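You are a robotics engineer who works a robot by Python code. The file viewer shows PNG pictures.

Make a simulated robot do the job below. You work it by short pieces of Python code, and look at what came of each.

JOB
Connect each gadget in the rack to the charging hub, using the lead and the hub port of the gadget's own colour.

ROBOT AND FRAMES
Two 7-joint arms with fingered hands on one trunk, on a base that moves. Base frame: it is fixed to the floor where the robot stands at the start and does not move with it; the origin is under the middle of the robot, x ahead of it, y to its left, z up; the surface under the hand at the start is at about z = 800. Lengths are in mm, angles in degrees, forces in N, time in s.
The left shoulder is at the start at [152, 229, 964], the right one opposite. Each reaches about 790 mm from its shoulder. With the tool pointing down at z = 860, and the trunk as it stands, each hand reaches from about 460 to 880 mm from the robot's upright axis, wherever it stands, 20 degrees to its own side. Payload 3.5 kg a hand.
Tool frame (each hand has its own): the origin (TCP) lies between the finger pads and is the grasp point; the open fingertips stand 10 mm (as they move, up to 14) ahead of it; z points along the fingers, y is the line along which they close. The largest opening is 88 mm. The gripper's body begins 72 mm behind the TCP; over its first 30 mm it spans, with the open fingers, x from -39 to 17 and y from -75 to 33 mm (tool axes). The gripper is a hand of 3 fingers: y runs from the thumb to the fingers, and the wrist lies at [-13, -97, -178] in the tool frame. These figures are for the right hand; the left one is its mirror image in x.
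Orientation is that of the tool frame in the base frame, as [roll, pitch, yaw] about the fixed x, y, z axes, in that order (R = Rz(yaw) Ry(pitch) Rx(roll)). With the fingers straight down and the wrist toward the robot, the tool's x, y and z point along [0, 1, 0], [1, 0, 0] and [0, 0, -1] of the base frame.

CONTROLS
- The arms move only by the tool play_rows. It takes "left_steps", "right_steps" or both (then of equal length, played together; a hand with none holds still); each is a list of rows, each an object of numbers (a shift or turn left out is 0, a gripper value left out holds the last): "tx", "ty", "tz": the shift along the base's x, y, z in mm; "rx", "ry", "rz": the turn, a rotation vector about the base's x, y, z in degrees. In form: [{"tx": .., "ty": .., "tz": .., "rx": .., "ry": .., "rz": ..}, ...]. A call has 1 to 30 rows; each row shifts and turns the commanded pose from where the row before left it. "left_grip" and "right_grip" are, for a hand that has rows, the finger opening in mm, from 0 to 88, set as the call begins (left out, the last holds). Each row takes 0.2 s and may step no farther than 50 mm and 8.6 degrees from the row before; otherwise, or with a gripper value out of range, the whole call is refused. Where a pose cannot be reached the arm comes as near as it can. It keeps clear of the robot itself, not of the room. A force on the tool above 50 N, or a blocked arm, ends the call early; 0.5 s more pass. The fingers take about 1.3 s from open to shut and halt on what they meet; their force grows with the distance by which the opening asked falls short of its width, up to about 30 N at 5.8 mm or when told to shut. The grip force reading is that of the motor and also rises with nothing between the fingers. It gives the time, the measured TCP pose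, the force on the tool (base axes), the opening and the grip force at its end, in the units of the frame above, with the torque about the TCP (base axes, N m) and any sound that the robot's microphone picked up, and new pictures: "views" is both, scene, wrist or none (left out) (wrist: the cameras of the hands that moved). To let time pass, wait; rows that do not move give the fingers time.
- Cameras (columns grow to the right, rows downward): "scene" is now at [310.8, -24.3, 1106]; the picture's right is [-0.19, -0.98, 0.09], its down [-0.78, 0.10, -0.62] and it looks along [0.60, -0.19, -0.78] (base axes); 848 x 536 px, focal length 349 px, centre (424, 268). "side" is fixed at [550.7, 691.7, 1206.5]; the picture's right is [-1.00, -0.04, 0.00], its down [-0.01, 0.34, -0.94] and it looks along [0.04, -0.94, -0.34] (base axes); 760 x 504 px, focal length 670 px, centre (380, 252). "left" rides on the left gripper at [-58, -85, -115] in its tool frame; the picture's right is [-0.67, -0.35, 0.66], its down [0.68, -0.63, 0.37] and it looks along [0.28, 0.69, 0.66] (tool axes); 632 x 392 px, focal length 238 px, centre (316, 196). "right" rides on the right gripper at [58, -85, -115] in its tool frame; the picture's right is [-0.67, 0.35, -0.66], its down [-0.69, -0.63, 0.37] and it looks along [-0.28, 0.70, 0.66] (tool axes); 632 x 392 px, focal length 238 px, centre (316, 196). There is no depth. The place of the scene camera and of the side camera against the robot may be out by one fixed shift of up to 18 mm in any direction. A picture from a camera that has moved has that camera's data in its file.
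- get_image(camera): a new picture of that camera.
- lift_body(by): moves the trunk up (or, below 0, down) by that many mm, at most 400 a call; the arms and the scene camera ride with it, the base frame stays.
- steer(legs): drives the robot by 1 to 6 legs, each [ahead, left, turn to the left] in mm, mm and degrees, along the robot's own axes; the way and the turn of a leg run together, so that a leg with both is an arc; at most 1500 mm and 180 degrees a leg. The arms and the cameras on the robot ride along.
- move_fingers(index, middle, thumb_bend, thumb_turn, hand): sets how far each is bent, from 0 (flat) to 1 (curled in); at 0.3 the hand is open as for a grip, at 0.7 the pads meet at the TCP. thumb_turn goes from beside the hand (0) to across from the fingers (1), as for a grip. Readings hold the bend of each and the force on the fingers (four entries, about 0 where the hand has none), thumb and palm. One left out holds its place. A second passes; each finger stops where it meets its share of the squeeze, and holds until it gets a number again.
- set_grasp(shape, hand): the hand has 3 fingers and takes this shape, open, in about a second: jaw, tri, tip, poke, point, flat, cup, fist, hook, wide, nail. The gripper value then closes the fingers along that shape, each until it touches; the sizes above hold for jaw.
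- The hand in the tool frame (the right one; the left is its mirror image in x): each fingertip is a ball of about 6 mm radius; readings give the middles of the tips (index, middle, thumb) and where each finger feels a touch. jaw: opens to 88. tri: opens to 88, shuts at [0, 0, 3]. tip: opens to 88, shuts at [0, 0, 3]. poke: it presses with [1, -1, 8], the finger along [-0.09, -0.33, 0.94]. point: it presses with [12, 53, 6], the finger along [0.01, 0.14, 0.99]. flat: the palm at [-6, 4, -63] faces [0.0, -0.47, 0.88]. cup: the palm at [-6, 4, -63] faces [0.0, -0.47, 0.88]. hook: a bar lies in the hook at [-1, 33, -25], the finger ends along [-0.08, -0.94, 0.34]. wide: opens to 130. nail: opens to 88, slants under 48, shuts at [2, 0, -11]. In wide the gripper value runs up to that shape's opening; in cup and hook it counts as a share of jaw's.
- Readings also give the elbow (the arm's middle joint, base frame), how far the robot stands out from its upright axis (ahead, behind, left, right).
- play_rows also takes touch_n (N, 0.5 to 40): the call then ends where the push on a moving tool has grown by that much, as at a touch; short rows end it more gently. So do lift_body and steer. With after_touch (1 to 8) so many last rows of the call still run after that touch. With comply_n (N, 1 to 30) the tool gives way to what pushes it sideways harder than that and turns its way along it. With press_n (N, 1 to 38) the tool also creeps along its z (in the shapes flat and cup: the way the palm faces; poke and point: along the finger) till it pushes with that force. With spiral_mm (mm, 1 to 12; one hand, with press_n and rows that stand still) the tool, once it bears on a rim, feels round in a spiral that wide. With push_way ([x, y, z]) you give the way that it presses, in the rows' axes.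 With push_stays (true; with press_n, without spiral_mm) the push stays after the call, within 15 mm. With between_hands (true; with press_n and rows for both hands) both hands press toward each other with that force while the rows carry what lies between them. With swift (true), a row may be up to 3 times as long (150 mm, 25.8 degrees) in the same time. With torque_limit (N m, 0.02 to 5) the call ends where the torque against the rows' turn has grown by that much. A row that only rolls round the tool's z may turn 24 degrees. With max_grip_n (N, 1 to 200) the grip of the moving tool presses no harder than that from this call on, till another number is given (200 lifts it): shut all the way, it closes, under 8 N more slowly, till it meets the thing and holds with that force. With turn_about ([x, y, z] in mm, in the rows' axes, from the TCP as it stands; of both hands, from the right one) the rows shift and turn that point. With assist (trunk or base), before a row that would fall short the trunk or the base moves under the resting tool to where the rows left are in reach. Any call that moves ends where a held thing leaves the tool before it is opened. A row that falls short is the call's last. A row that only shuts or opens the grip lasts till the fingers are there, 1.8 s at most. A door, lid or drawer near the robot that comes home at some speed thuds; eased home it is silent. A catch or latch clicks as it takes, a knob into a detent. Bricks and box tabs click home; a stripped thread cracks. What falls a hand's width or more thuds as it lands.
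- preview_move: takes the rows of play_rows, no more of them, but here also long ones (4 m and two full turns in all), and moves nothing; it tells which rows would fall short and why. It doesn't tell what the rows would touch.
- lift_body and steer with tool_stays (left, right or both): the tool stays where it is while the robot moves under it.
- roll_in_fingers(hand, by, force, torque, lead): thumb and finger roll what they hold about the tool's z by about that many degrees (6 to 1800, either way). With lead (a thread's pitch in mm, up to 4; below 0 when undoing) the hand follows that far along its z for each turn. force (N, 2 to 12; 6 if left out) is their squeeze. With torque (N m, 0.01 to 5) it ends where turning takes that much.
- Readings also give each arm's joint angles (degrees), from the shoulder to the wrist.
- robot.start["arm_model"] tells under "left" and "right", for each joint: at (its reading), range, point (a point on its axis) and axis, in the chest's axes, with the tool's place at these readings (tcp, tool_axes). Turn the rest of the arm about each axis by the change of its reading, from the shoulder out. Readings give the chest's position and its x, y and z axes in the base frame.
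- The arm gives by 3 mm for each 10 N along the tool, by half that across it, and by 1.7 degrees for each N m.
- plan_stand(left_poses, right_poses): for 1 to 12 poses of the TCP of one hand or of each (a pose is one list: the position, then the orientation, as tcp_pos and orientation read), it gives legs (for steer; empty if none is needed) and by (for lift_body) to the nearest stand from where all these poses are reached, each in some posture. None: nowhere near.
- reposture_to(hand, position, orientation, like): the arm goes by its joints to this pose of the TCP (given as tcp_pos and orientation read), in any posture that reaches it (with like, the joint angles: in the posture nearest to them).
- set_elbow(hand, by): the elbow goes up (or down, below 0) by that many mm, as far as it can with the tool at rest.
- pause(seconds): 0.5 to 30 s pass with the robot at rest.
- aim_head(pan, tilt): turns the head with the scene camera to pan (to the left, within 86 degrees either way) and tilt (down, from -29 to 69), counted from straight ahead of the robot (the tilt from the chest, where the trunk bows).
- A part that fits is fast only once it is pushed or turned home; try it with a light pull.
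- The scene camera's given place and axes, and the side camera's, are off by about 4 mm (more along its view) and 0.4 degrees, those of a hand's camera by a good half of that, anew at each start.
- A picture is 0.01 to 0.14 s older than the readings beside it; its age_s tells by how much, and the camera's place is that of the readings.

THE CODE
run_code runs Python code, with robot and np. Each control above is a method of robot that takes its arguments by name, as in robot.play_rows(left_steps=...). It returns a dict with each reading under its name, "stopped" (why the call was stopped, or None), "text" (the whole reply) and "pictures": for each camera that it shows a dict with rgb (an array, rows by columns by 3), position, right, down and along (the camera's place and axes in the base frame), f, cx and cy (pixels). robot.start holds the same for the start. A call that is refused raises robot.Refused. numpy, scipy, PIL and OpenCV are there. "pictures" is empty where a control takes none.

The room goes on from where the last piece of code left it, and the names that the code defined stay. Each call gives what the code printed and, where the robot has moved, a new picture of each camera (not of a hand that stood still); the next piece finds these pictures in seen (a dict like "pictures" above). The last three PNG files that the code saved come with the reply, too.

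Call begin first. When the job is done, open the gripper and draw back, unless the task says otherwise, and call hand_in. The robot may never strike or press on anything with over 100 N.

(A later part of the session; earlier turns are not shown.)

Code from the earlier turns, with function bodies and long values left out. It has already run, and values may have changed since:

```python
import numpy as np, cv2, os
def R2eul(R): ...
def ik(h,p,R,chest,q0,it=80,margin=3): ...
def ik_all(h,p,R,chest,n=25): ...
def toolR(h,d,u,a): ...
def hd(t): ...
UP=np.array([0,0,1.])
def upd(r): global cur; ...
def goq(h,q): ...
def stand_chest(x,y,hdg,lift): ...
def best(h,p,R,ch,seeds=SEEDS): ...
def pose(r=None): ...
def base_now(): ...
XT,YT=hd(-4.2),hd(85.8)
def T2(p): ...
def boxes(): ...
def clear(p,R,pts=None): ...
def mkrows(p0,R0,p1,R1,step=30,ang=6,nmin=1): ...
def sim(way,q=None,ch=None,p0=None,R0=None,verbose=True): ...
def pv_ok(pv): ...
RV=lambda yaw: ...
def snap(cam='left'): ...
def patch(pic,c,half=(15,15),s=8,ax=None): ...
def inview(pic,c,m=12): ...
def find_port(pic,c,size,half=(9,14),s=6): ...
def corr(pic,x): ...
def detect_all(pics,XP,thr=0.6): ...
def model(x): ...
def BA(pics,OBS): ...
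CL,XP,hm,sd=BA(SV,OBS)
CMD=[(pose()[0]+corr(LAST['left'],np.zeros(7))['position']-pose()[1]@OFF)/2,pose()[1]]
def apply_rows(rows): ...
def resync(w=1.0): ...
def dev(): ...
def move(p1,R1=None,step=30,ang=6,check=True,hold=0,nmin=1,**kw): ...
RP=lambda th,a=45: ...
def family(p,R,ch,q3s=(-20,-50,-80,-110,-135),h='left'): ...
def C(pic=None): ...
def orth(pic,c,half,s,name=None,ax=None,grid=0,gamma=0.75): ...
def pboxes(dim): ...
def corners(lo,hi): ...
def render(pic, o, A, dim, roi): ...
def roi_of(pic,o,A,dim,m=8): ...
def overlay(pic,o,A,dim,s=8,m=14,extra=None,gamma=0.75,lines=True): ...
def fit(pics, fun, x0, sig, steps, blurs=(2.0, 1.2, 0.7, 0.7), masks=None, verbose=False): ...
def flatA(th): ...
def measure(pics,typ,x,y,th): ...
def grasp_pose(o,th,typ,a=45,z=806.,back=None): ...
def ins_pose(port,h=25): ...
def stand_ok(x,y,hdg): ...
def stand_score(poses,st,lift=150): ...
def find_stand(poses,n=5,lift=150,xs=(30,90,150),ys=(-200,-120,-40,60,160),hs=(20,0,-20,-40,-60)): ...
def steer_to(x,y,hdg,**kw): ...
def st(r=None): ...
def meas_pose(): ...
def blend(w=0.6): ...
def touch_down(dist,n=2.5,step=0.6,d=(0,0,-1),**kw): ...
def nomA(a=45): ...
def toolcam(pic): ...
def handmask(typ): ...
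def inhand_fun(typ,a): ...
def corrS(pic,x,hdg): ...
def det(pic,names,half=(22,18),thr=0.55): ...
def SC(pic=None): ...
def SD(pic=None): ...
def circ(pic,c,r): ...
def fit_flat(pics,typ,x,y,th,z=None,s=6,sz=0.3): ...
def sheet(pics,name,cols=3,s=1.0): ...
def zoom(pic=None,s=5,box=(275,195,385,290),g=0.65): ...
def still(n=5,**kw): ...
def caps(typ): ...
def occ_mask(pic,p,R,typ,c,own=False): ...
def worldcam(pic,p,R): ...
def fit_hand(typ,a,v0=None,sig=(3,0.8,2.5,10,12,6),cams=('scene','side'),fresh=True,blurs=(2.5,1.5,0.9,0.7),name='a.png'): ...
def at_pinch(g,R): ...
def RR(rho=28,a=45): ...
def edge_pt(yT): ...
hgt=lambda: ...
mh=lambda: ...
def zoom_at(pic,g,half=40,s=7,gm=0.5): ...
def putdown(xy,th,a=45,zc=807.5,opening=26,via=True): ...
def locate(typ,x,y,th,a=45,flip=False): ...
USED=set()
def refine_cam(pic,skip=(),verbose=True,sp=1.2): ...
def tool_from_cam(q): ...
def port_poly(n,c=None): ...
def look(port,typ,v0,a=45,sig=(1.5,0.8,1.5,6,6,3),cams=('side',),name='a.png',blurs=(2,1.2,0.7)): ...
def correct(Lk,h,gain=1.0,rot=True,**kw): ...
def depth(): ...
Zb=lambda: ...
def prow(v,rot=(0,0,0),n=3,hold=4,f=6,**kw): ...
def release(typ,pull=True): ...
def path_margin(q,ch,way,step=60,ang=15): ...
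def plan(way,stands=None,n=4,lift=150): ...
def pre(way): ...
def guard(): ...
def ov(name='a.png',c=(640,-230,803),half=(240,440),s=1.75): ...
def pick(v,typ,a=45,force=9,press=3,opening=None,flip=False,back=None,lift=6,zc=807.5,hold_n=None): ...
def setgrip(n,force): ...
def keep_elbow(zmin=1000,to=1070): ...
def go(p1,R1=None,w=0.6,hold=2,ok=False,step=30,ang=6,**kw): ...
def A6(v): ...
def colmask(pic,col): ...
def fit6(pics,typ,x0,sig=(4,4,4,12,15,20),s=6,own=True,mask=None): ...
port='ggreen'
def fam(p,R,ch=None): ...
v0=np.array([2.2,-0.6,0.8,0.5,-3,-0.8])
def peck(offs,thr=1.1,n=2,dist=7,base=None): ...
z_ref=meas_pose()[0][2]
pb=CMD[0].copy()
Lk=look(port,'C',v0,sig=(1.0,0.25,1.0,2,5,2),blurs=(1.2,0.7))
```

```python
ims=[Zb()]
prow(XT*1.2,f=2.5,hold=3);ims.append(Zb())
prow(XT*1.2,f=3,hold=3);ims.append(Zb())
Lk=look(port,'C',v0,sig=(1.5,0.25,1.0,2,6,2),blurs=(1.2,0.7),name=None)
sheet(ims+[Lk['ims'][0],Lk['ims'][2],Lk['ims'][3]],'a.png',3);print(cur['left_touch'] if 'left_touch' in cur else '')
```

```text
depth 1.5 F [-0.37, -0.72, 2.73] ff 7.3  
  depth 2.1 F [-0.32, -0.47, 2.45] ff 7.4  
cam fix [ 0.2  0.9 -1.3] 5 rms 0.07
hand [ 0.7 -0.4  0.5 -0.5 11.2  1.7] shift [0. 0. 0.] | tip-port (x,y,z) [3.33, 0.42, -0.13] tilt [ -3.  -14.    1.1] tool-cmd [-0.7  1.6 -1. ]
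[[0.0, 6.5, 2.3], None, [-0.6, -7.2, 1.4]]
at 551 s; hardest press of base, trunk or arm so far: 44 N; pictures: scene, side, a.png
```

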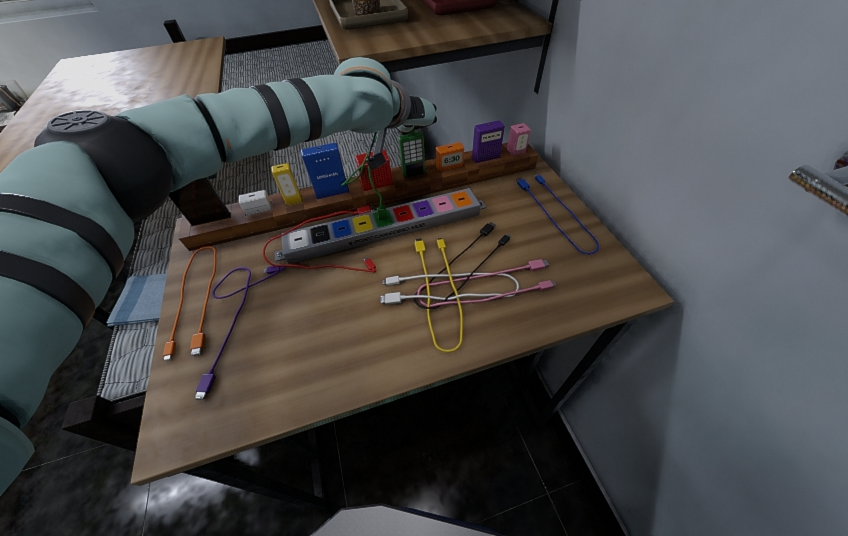

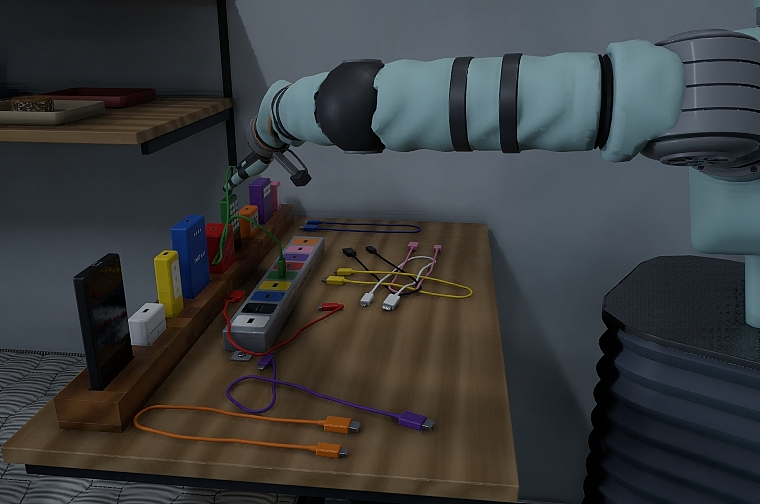

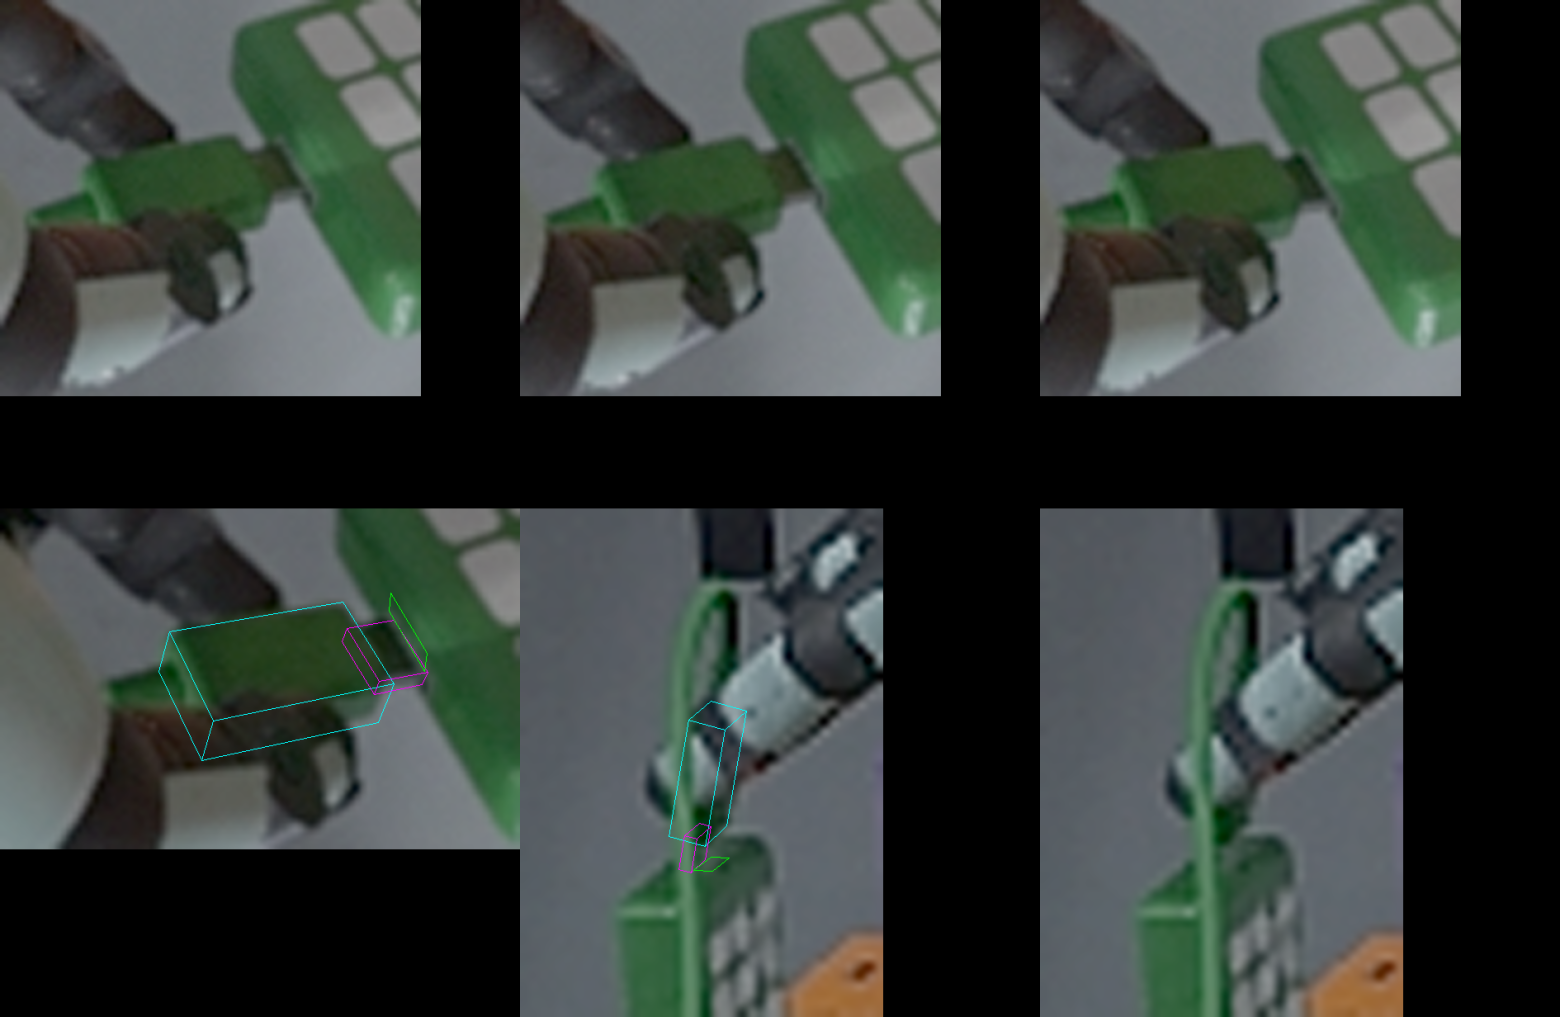

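```python
USED.add('ggreen')
ims=[]
for i in range(3):
    prow(XT*1.5,f=1.8,hold=2)
    Lk=look(port,'C',np.r_[1,-0.4,0.6,0,Lk['v'][4],0.5],sig=(1.5,0.25,1.0,2,6,2),blurs=(1.2,0.7),name=None);ims+=[Lk['ims'][0],Lk['ims'][3]]
    if Lk['ang'][1]>-4: break
sheet(ims,'a.png',2)
```

```text
depth 2.2 F [-0.35, -0.41, 1.73] ff 6.8  
cam fix [ 0.2  1.2 -0.2] 5 rms 0.15
hand [ 1.1 -0.2  0.1  3.7  9.4  4.5] shift [0.  0.  0.1] | tip-port (x,y,z) [5.11, -0.73, -0.07] tilt [ -5.6 -11.9  -3.1] tool-cmd [-0.2  1.5 -0.5]
  depth 0.7 F [-0.19, -0.2, 2.01] ff 6.6  
cam fix [-0.4  1.2 -0.2] 4 rms 0.15
hand [ 1.4 -0.2  0.2  4.6  3.4  3.9] shift [ 0.1 -0.   0. ] | tip-port (x,y,z) [4.76, -0.65, -0.22] tilt [-4.5 -6.  -4. ] tool-cmd [-0.2  1.4  0. ]
  depth 2.2 F [-0.49, -0.11, 1.6] ff 7.1  
cam fix [-0.4  1.7 -0.1] 4 rms 0.15
hand [ 1.1 -0.3  0.5  2.9  1.6  3.6] shift [-0.1 -0.   0.1] | tip-port (x,y,z) [4.87, -0.51, -0.15] tilt [-4.1 -4.3 -2.4] tool-cmd [-0.8  1.4 -0.2]
at 555 s; hardest press of base, trunk or arm so far: 44 N; pictures: scene, left, side, a.png
```

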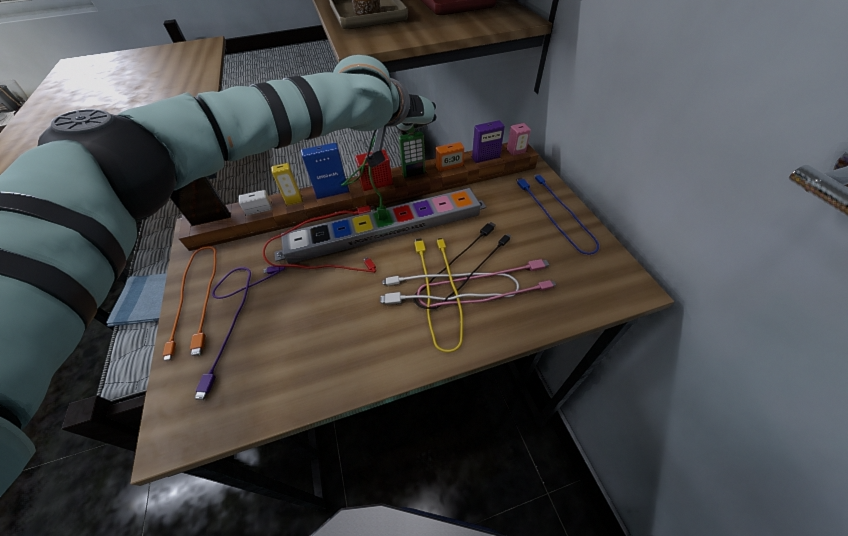

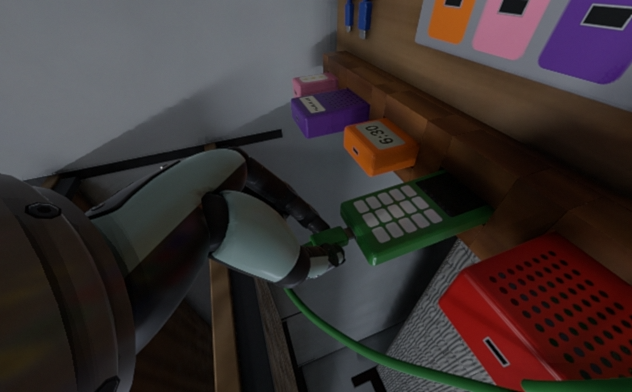

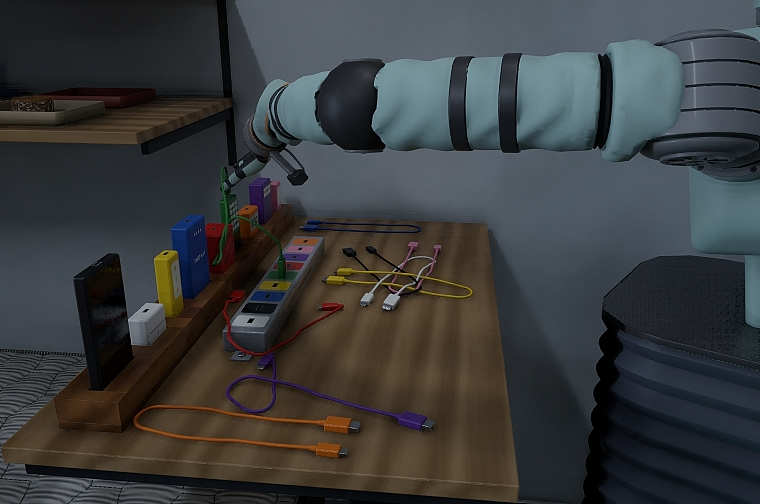

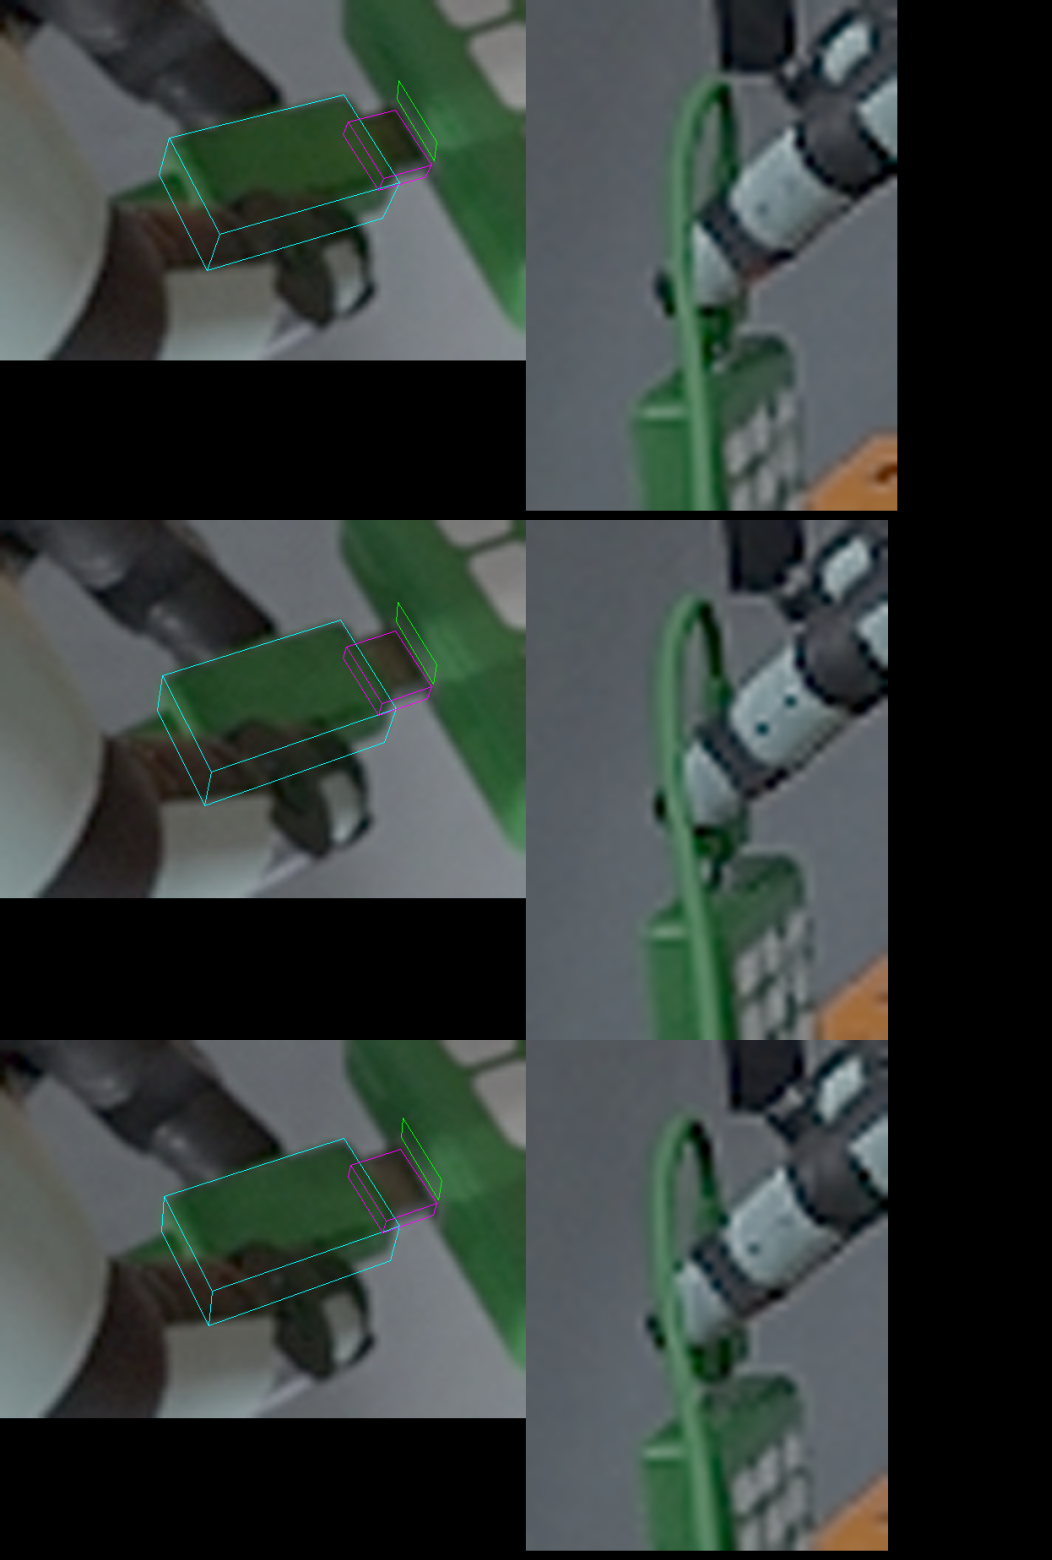

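```python
def avgpic(cam='left',n=4):
    ps=[snap(cam) for _ in range(n)];q=dict(ps[-1]);q['rgb']=np.mean([p['rgb'] for p in ps],0).astype(np.uint8);return q
def Zt(pic=None,s=16,g=0.5,box=(335,218,375,252)): return zoom(pic,s,box,g)
a1=Zt(avgpic())
prow(XT*1.0+YT*0.8,f=1.8,hold=2)
a2=Zt(avgpic())
Lk=look(port,'C',np.r_[1,-0.4,0.6,0,Lk['v'][4],0.5],sig=(1.5,0.25,1.0,2,6,2),blurs=(1.2,0.7),name=None)
sheet([a1,a2],'a.png',2)
```

```text
depth 1.7 F [-0.52, -0.22, 2.18] ff 7.4  
cam fix [ 0.2 -0.1 -0.2] 3 rms 0.07
hand [ 1.1 -0.3  0.5  3.7 -0.8  3.6] shift [-0.1 -0.1  0.1] | tip-port (x,y,z) [5.84, -0.09, -0.25] tilt [-4.  -1.8 -3.1] tool-cmd [-0.1  1.  -0.2]
at 556 s; hardest press of base, trunk or arm so far: 44 N; pictures: scene, side, a.png
```

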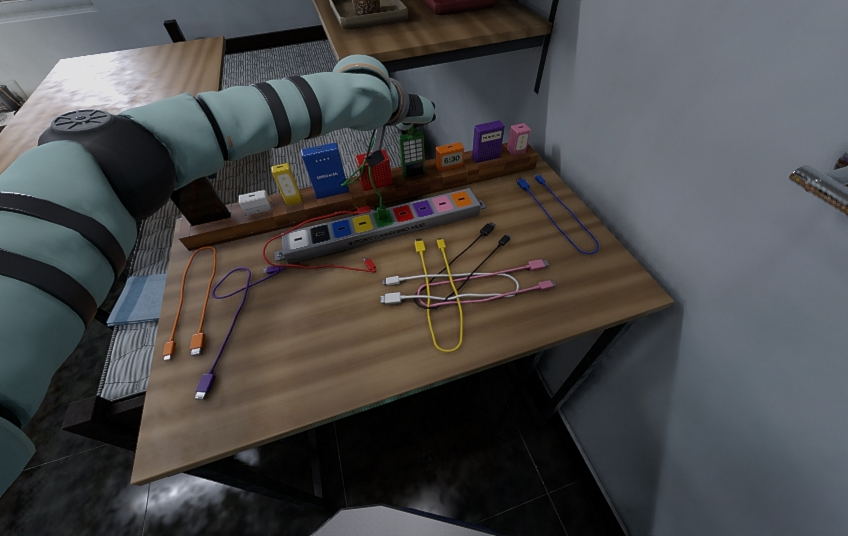

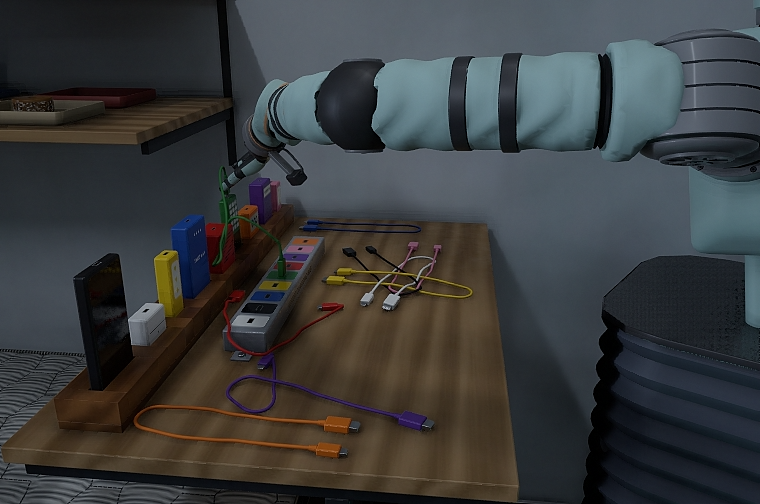

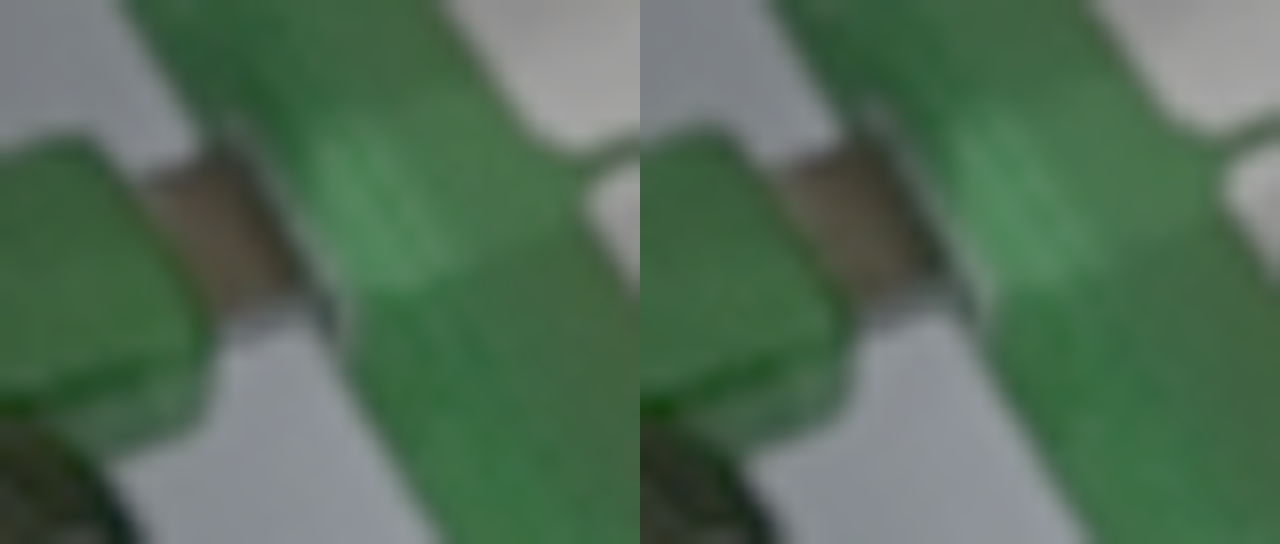

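```python
def lk(**kw):
    global Lk
    Lk=look(port,Lk['typ'],np.r_[Lk['v'][0],-0.4,0.6,0,Lk['v'][4],0.5],sig=(1.5,0.25,1.0,2,6,2),blurs=(1.2,0.7),**{'name':None,**kw});return Lk
prow(0*XT,n=1,f=2,hold=4,left_grip=0,max_grip_n=11);lk();a1=Zt(avgpic())
prow(XT*0.6,f=4,hold=4);lk();a2=Zt(avgpic())
sheet([a1,a2,Lk['ims'][0],Lk['ims'][3]],'a.png',2);st()
```

```text
depth 1.9 F [-0.38, -0.27, 1.34] ff 9.8  
cam fix [ 0.2 -0.1 -0.3] 3 rms 0.08
hand [ 0.6 -0.2  0.9  2.7  1.2  1.8] shift [-0. -0.  0.] | tip-port (x,y,z) [6.09, 0.49, 0.12] tilt [-2.4 -3.9 -2. ] tool-cmd [-0.   1.1 -0.4]
  depth 2.5 F [-0.14, -0.89, 3.84] ff 9.9  
cam fix [ 0.5  0.8 -0.5] 3 rms 0.04
hand [ 0.4 -0.2  1.   3.9  0.1  3.3] shift [0.2 0.1 0. ] | tip-port (x,y,z) [6.46, 0.39, -0.27] tilt [-3.8 -2.8 -3.3] tool-cmd [ 0.2  1.5 -0.9]
t 558.7 stop None dev [-1.7  3.  -0.9] [-0.2 -0.  -0.3] F [-1.0, -0.7, 4.8] [-0.14, -0.89, 3.84] w 10.5 gf 10.9 ff [9.9, 0.0, 0.1, 0.0, 8.9, 0.0] q [ 88.  45. -78.  62.  64. -35.  -8.]
at 559 s; hardest press of base, trunk or arm so far: 44 N; pictures: scene, side, a.png
```

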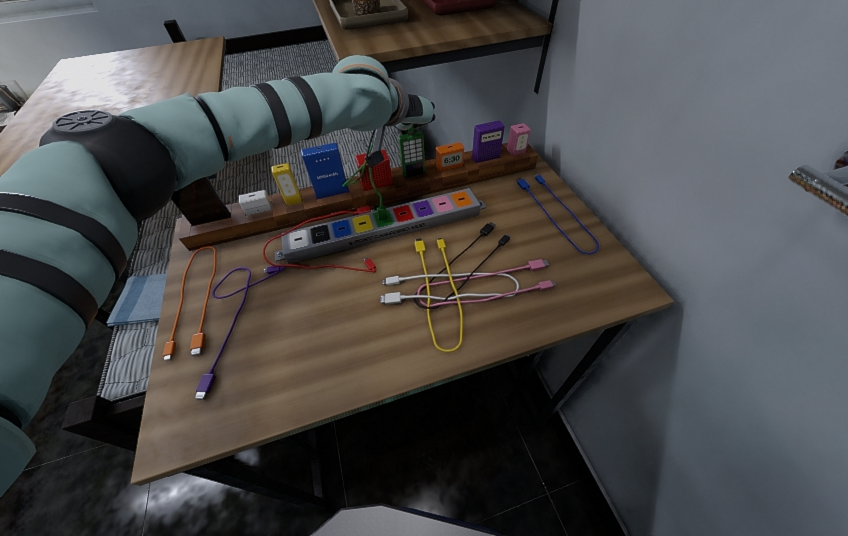

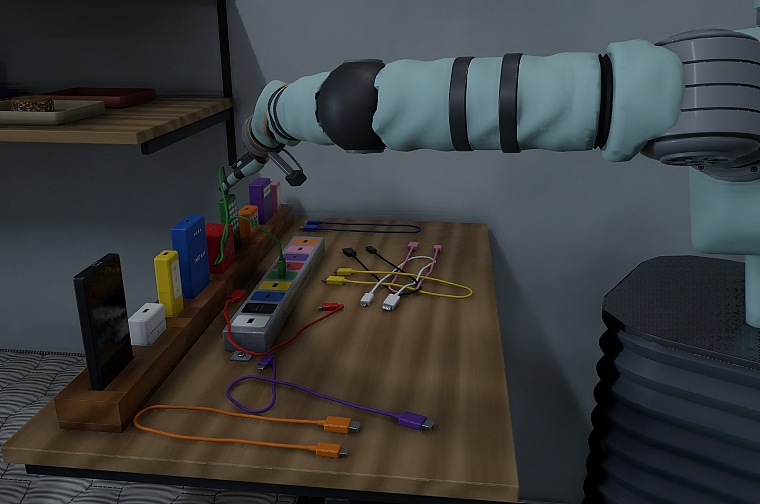

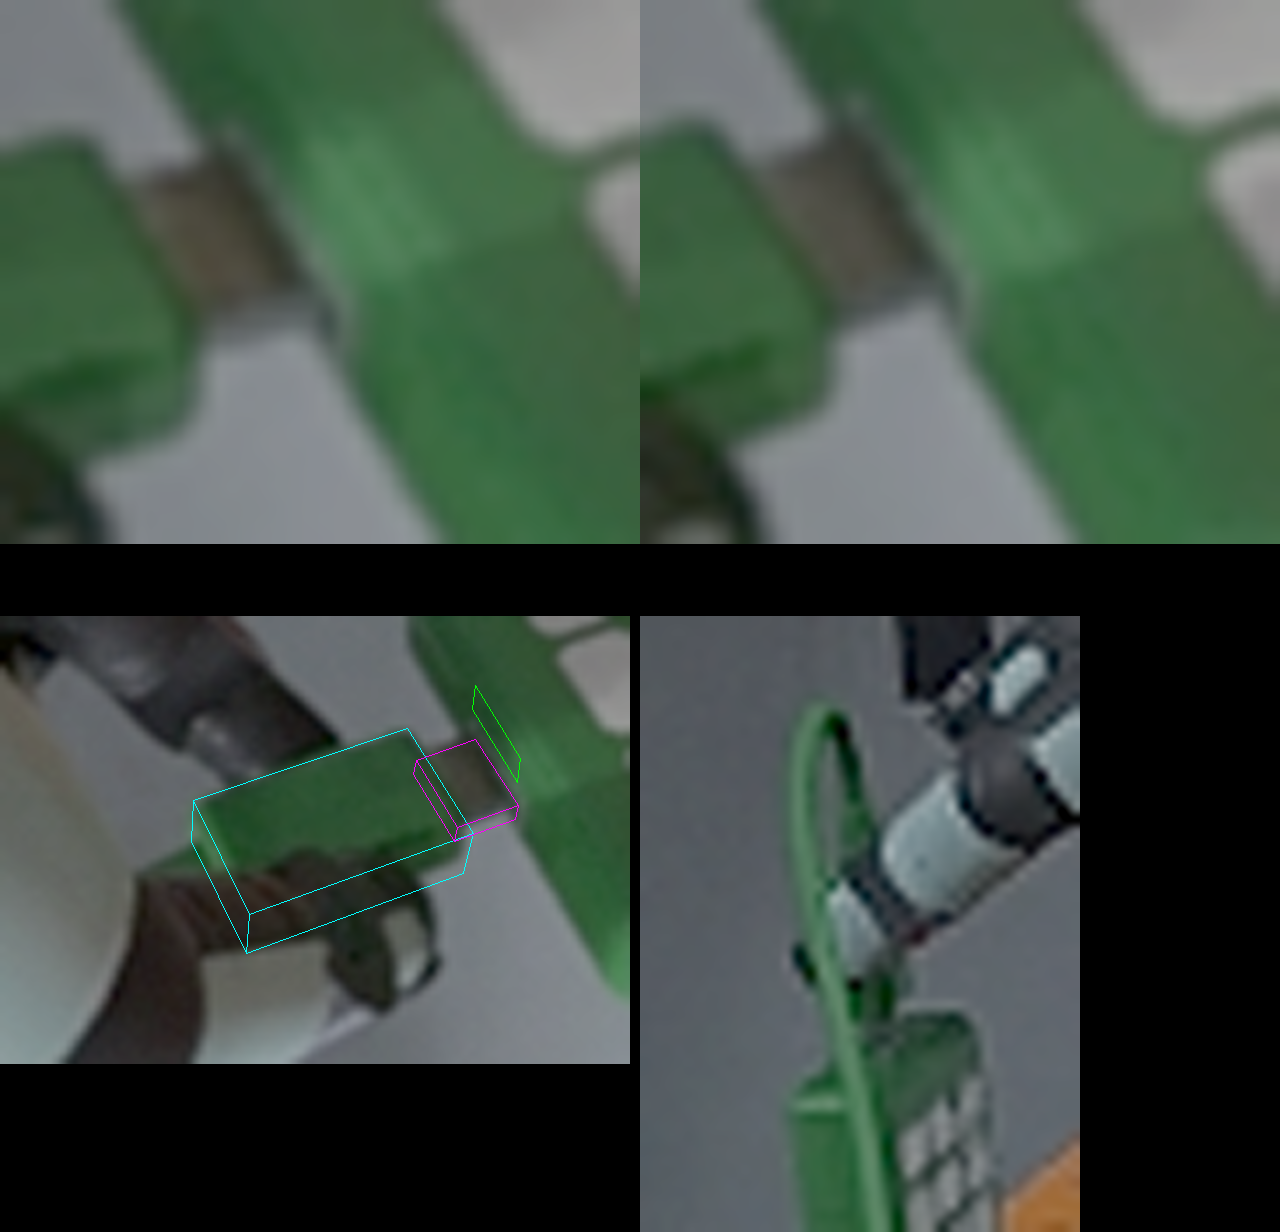

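```python
prow(0*XT,n=1,f=1,hold=3);blend(1.0)
go(CMD[0]+[0,0,7],step=1.5);st()
lk()
w,n=refine_cam(C(avgpic()))
P_,sc=find_port(w,XP[port]+XT*2,(3.2,9),half=(12,12));print(T2(P_-XP[port]),sc)
im,W=patch(w,XP[port],(16,16),16)
sheet([Zt(avgpic(),12,0.5,(335,205,390,255)),im,Lk['ims'][0],Lk['ims'][2]],'a.png',2)
```

```text
depth 1.2 F [-0.26, -0.34, 2.15] ff 9.4  
t 561.3 stop None dev [-0.3  0.9 -0.4] [-0.   0.1 -0. ] F [0.4, -0.2, 0.6] [-0.01, -0.05, 0.17] w 10.1 gf 10.9 ff [9.1, 0.1, 0.0, 0.1, 9.1, 0.1] q [ 89.  46. -78.  63.  66. -36.  -8.] 
cam fix [ 0.3 -0.3 -0. ] 3 rms 0.06
hand [ 1.4 -0.2  0.4 -2.4 -0.1 -0.4] shift [0.2 0.  0. ] | tip-port (x,y,z) [7.54, 2.54, 6.36] tilt [-0.2 -2.6  3.2] tool-cmd [ 0.8  0.  -0. ]
cam fix [-0.2 -0.7 -0.1] 3 rms 0.07
[-0.1 -0.2  0. ] 0.80434227
at 561 s; hardest press of base, trunk or arm so far: 44 N; pictures: scene, left, side, a.png
```

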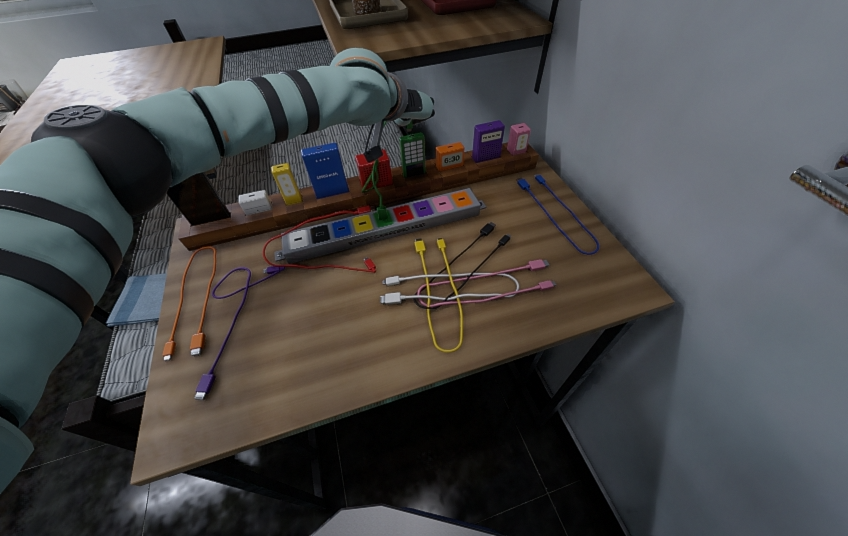

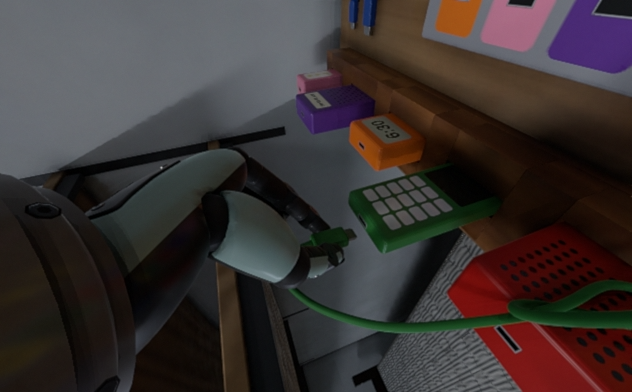

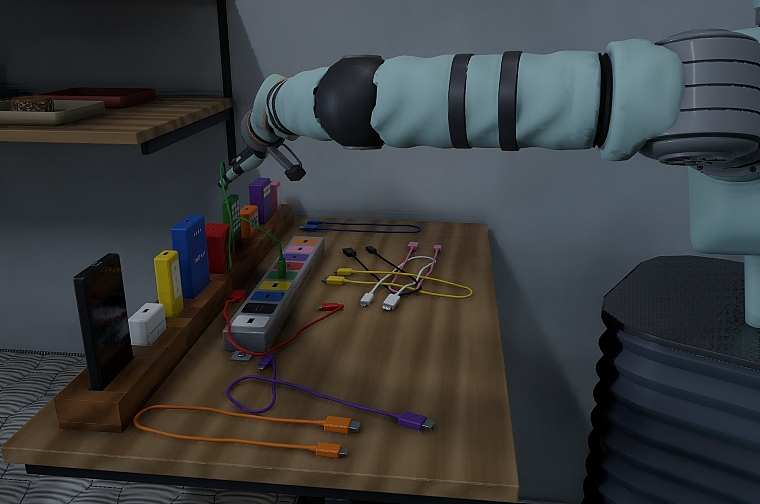

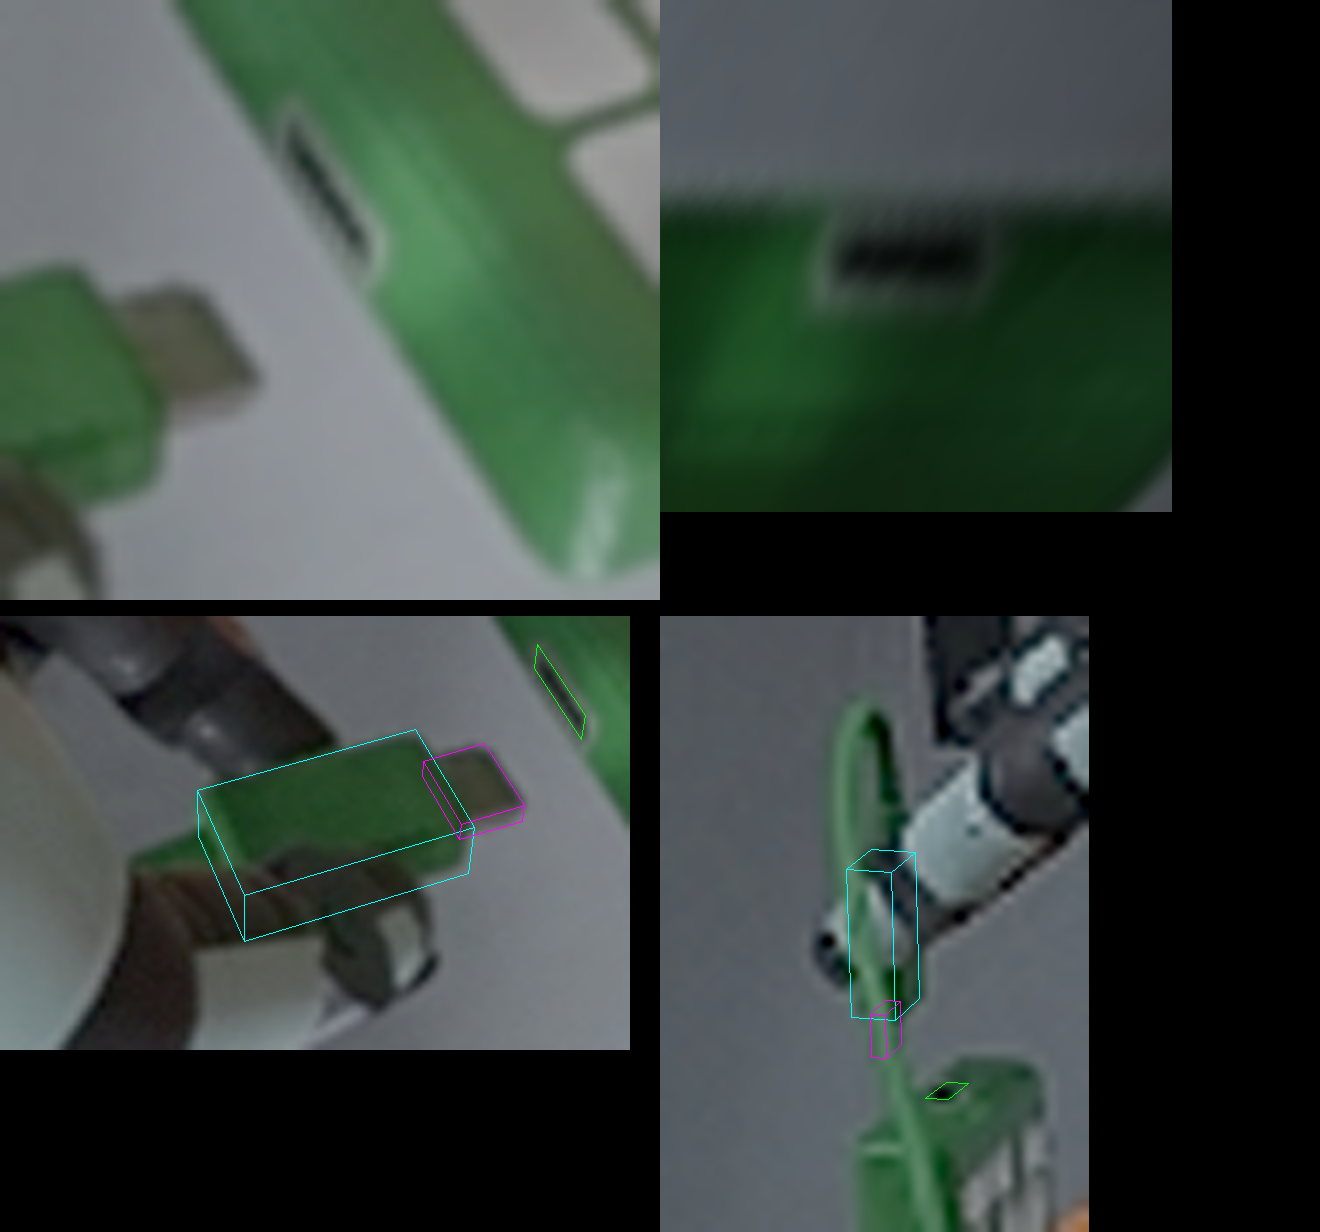

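```python
USED.discard('ggreen')
import io,contextlib
def quiet(f,*a,**k):
    with contextlib.redirect_stdout(io.StringIO()): return f(*a,**k)
def wprior():
    t=cur.get('left_touch')
    return (t[0][1]+t[2][1])/2 if t and t[0] is not None and t[2] is not None else -0.4
def lk(cams=(),name=None,sig=(1.5,0.15,1.2,1.5,6,1.5),**kw):
    global Lk
    v=Lk['v'];Lk=quiet(look,port,Lk['typ'],np.r_[v[0],wprior(),v[2],0,v[4],0],sig=sig,blurs=(1.2,0.7),name=name,cams=cams,**kw);return Lk
def show_lk(tag=''): print(tag,'e',Lk['e'].round(2).tolist(),'tilt',Lk['ang'].round(1),'hand',Lk['v'].round(1))
def aim(ex,ey,h,tol=0.25,n=4,rot=False):
    for i in range(n):
        lk();d=XT*(ex-Lk['e'][0])+YT*(ey-Lk['e'][1])+UP*(h-Lk['e'][2])
        if np.linalg.norm(d[:2])<tol and abs(d[2])<0.8: break
        move(CMD[0]+d*(1 if i==0 else 0.8),step=2,hold=3,check=False,views='wrist')
    return Lk
res_=[];ims=[]
for ex,ey in [(-0.8,0.8),(-1.6,1.2),(0.2,0.7)]:
    aim(ex,ey,1.8);show_lk('aimed')
    z_ref=meas_pose()[0][2]-Lk['e'][2]
    r=touch_down(7,n=2,step=0.4);still(2);lk();show_lk('touch d=%.1f F=%s'%(depth(),cur['left_mean force']));ims.append(Zt(avgpic()))
    if Lk['e'][2]<-1: break
    move(CMD[0]+[0,0,2.5],step=1.5,hold=2,check=False,views='wrist')
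sheet(ims,'a.png',2)
```

```text
aimed e [1.21, 1.08, 1.69] tilt [ -0.1 -12.5  -1. ] hand [ 1.1 -0.4  0.1  1.8  9.5 -1.1]
touch d=-0.9 F=[-0.03, 0.23, 1.38] e [-0.53, 0.82, 0.16] tilt [ -2.3 -15.4   0.4] hand [ 1.5 -1.3  1.1  0.2 12.6  1. ]
aimed e [0.63, 2.47, 2.8] tilt [  1.5 -12.7   0.4] hand [ 0.9 -1.7  1.3  0.4  9.7 -2.7]
touch d=-1.2 F=[0.03, 0.03, 0.1] e [0.27, -1.52, 0.52] tilt [-2.4 -9.3  0.6] hand [ 1.3 -0.3 -0.2  0.1  6.5  1.5]
aimed e [-0.13, 2.05, 2.23] tilt [-1.  -7.5 -0.9] hand [ 1.6 -1.2  0.4  1.6  4.7  0.2]
touch d=-0.1 F=[0.21, 0.22, 0.72] e [0.84, -0.99, -0.08] tilt [-1.7 -9.9  0.2] hand [ 1.4 -1.1  0.4  0.3  7.   0.8]
at 586 s; hardest press of base, trunk or arm so far: 44 N; pictures: scene, left, side, a.png
```

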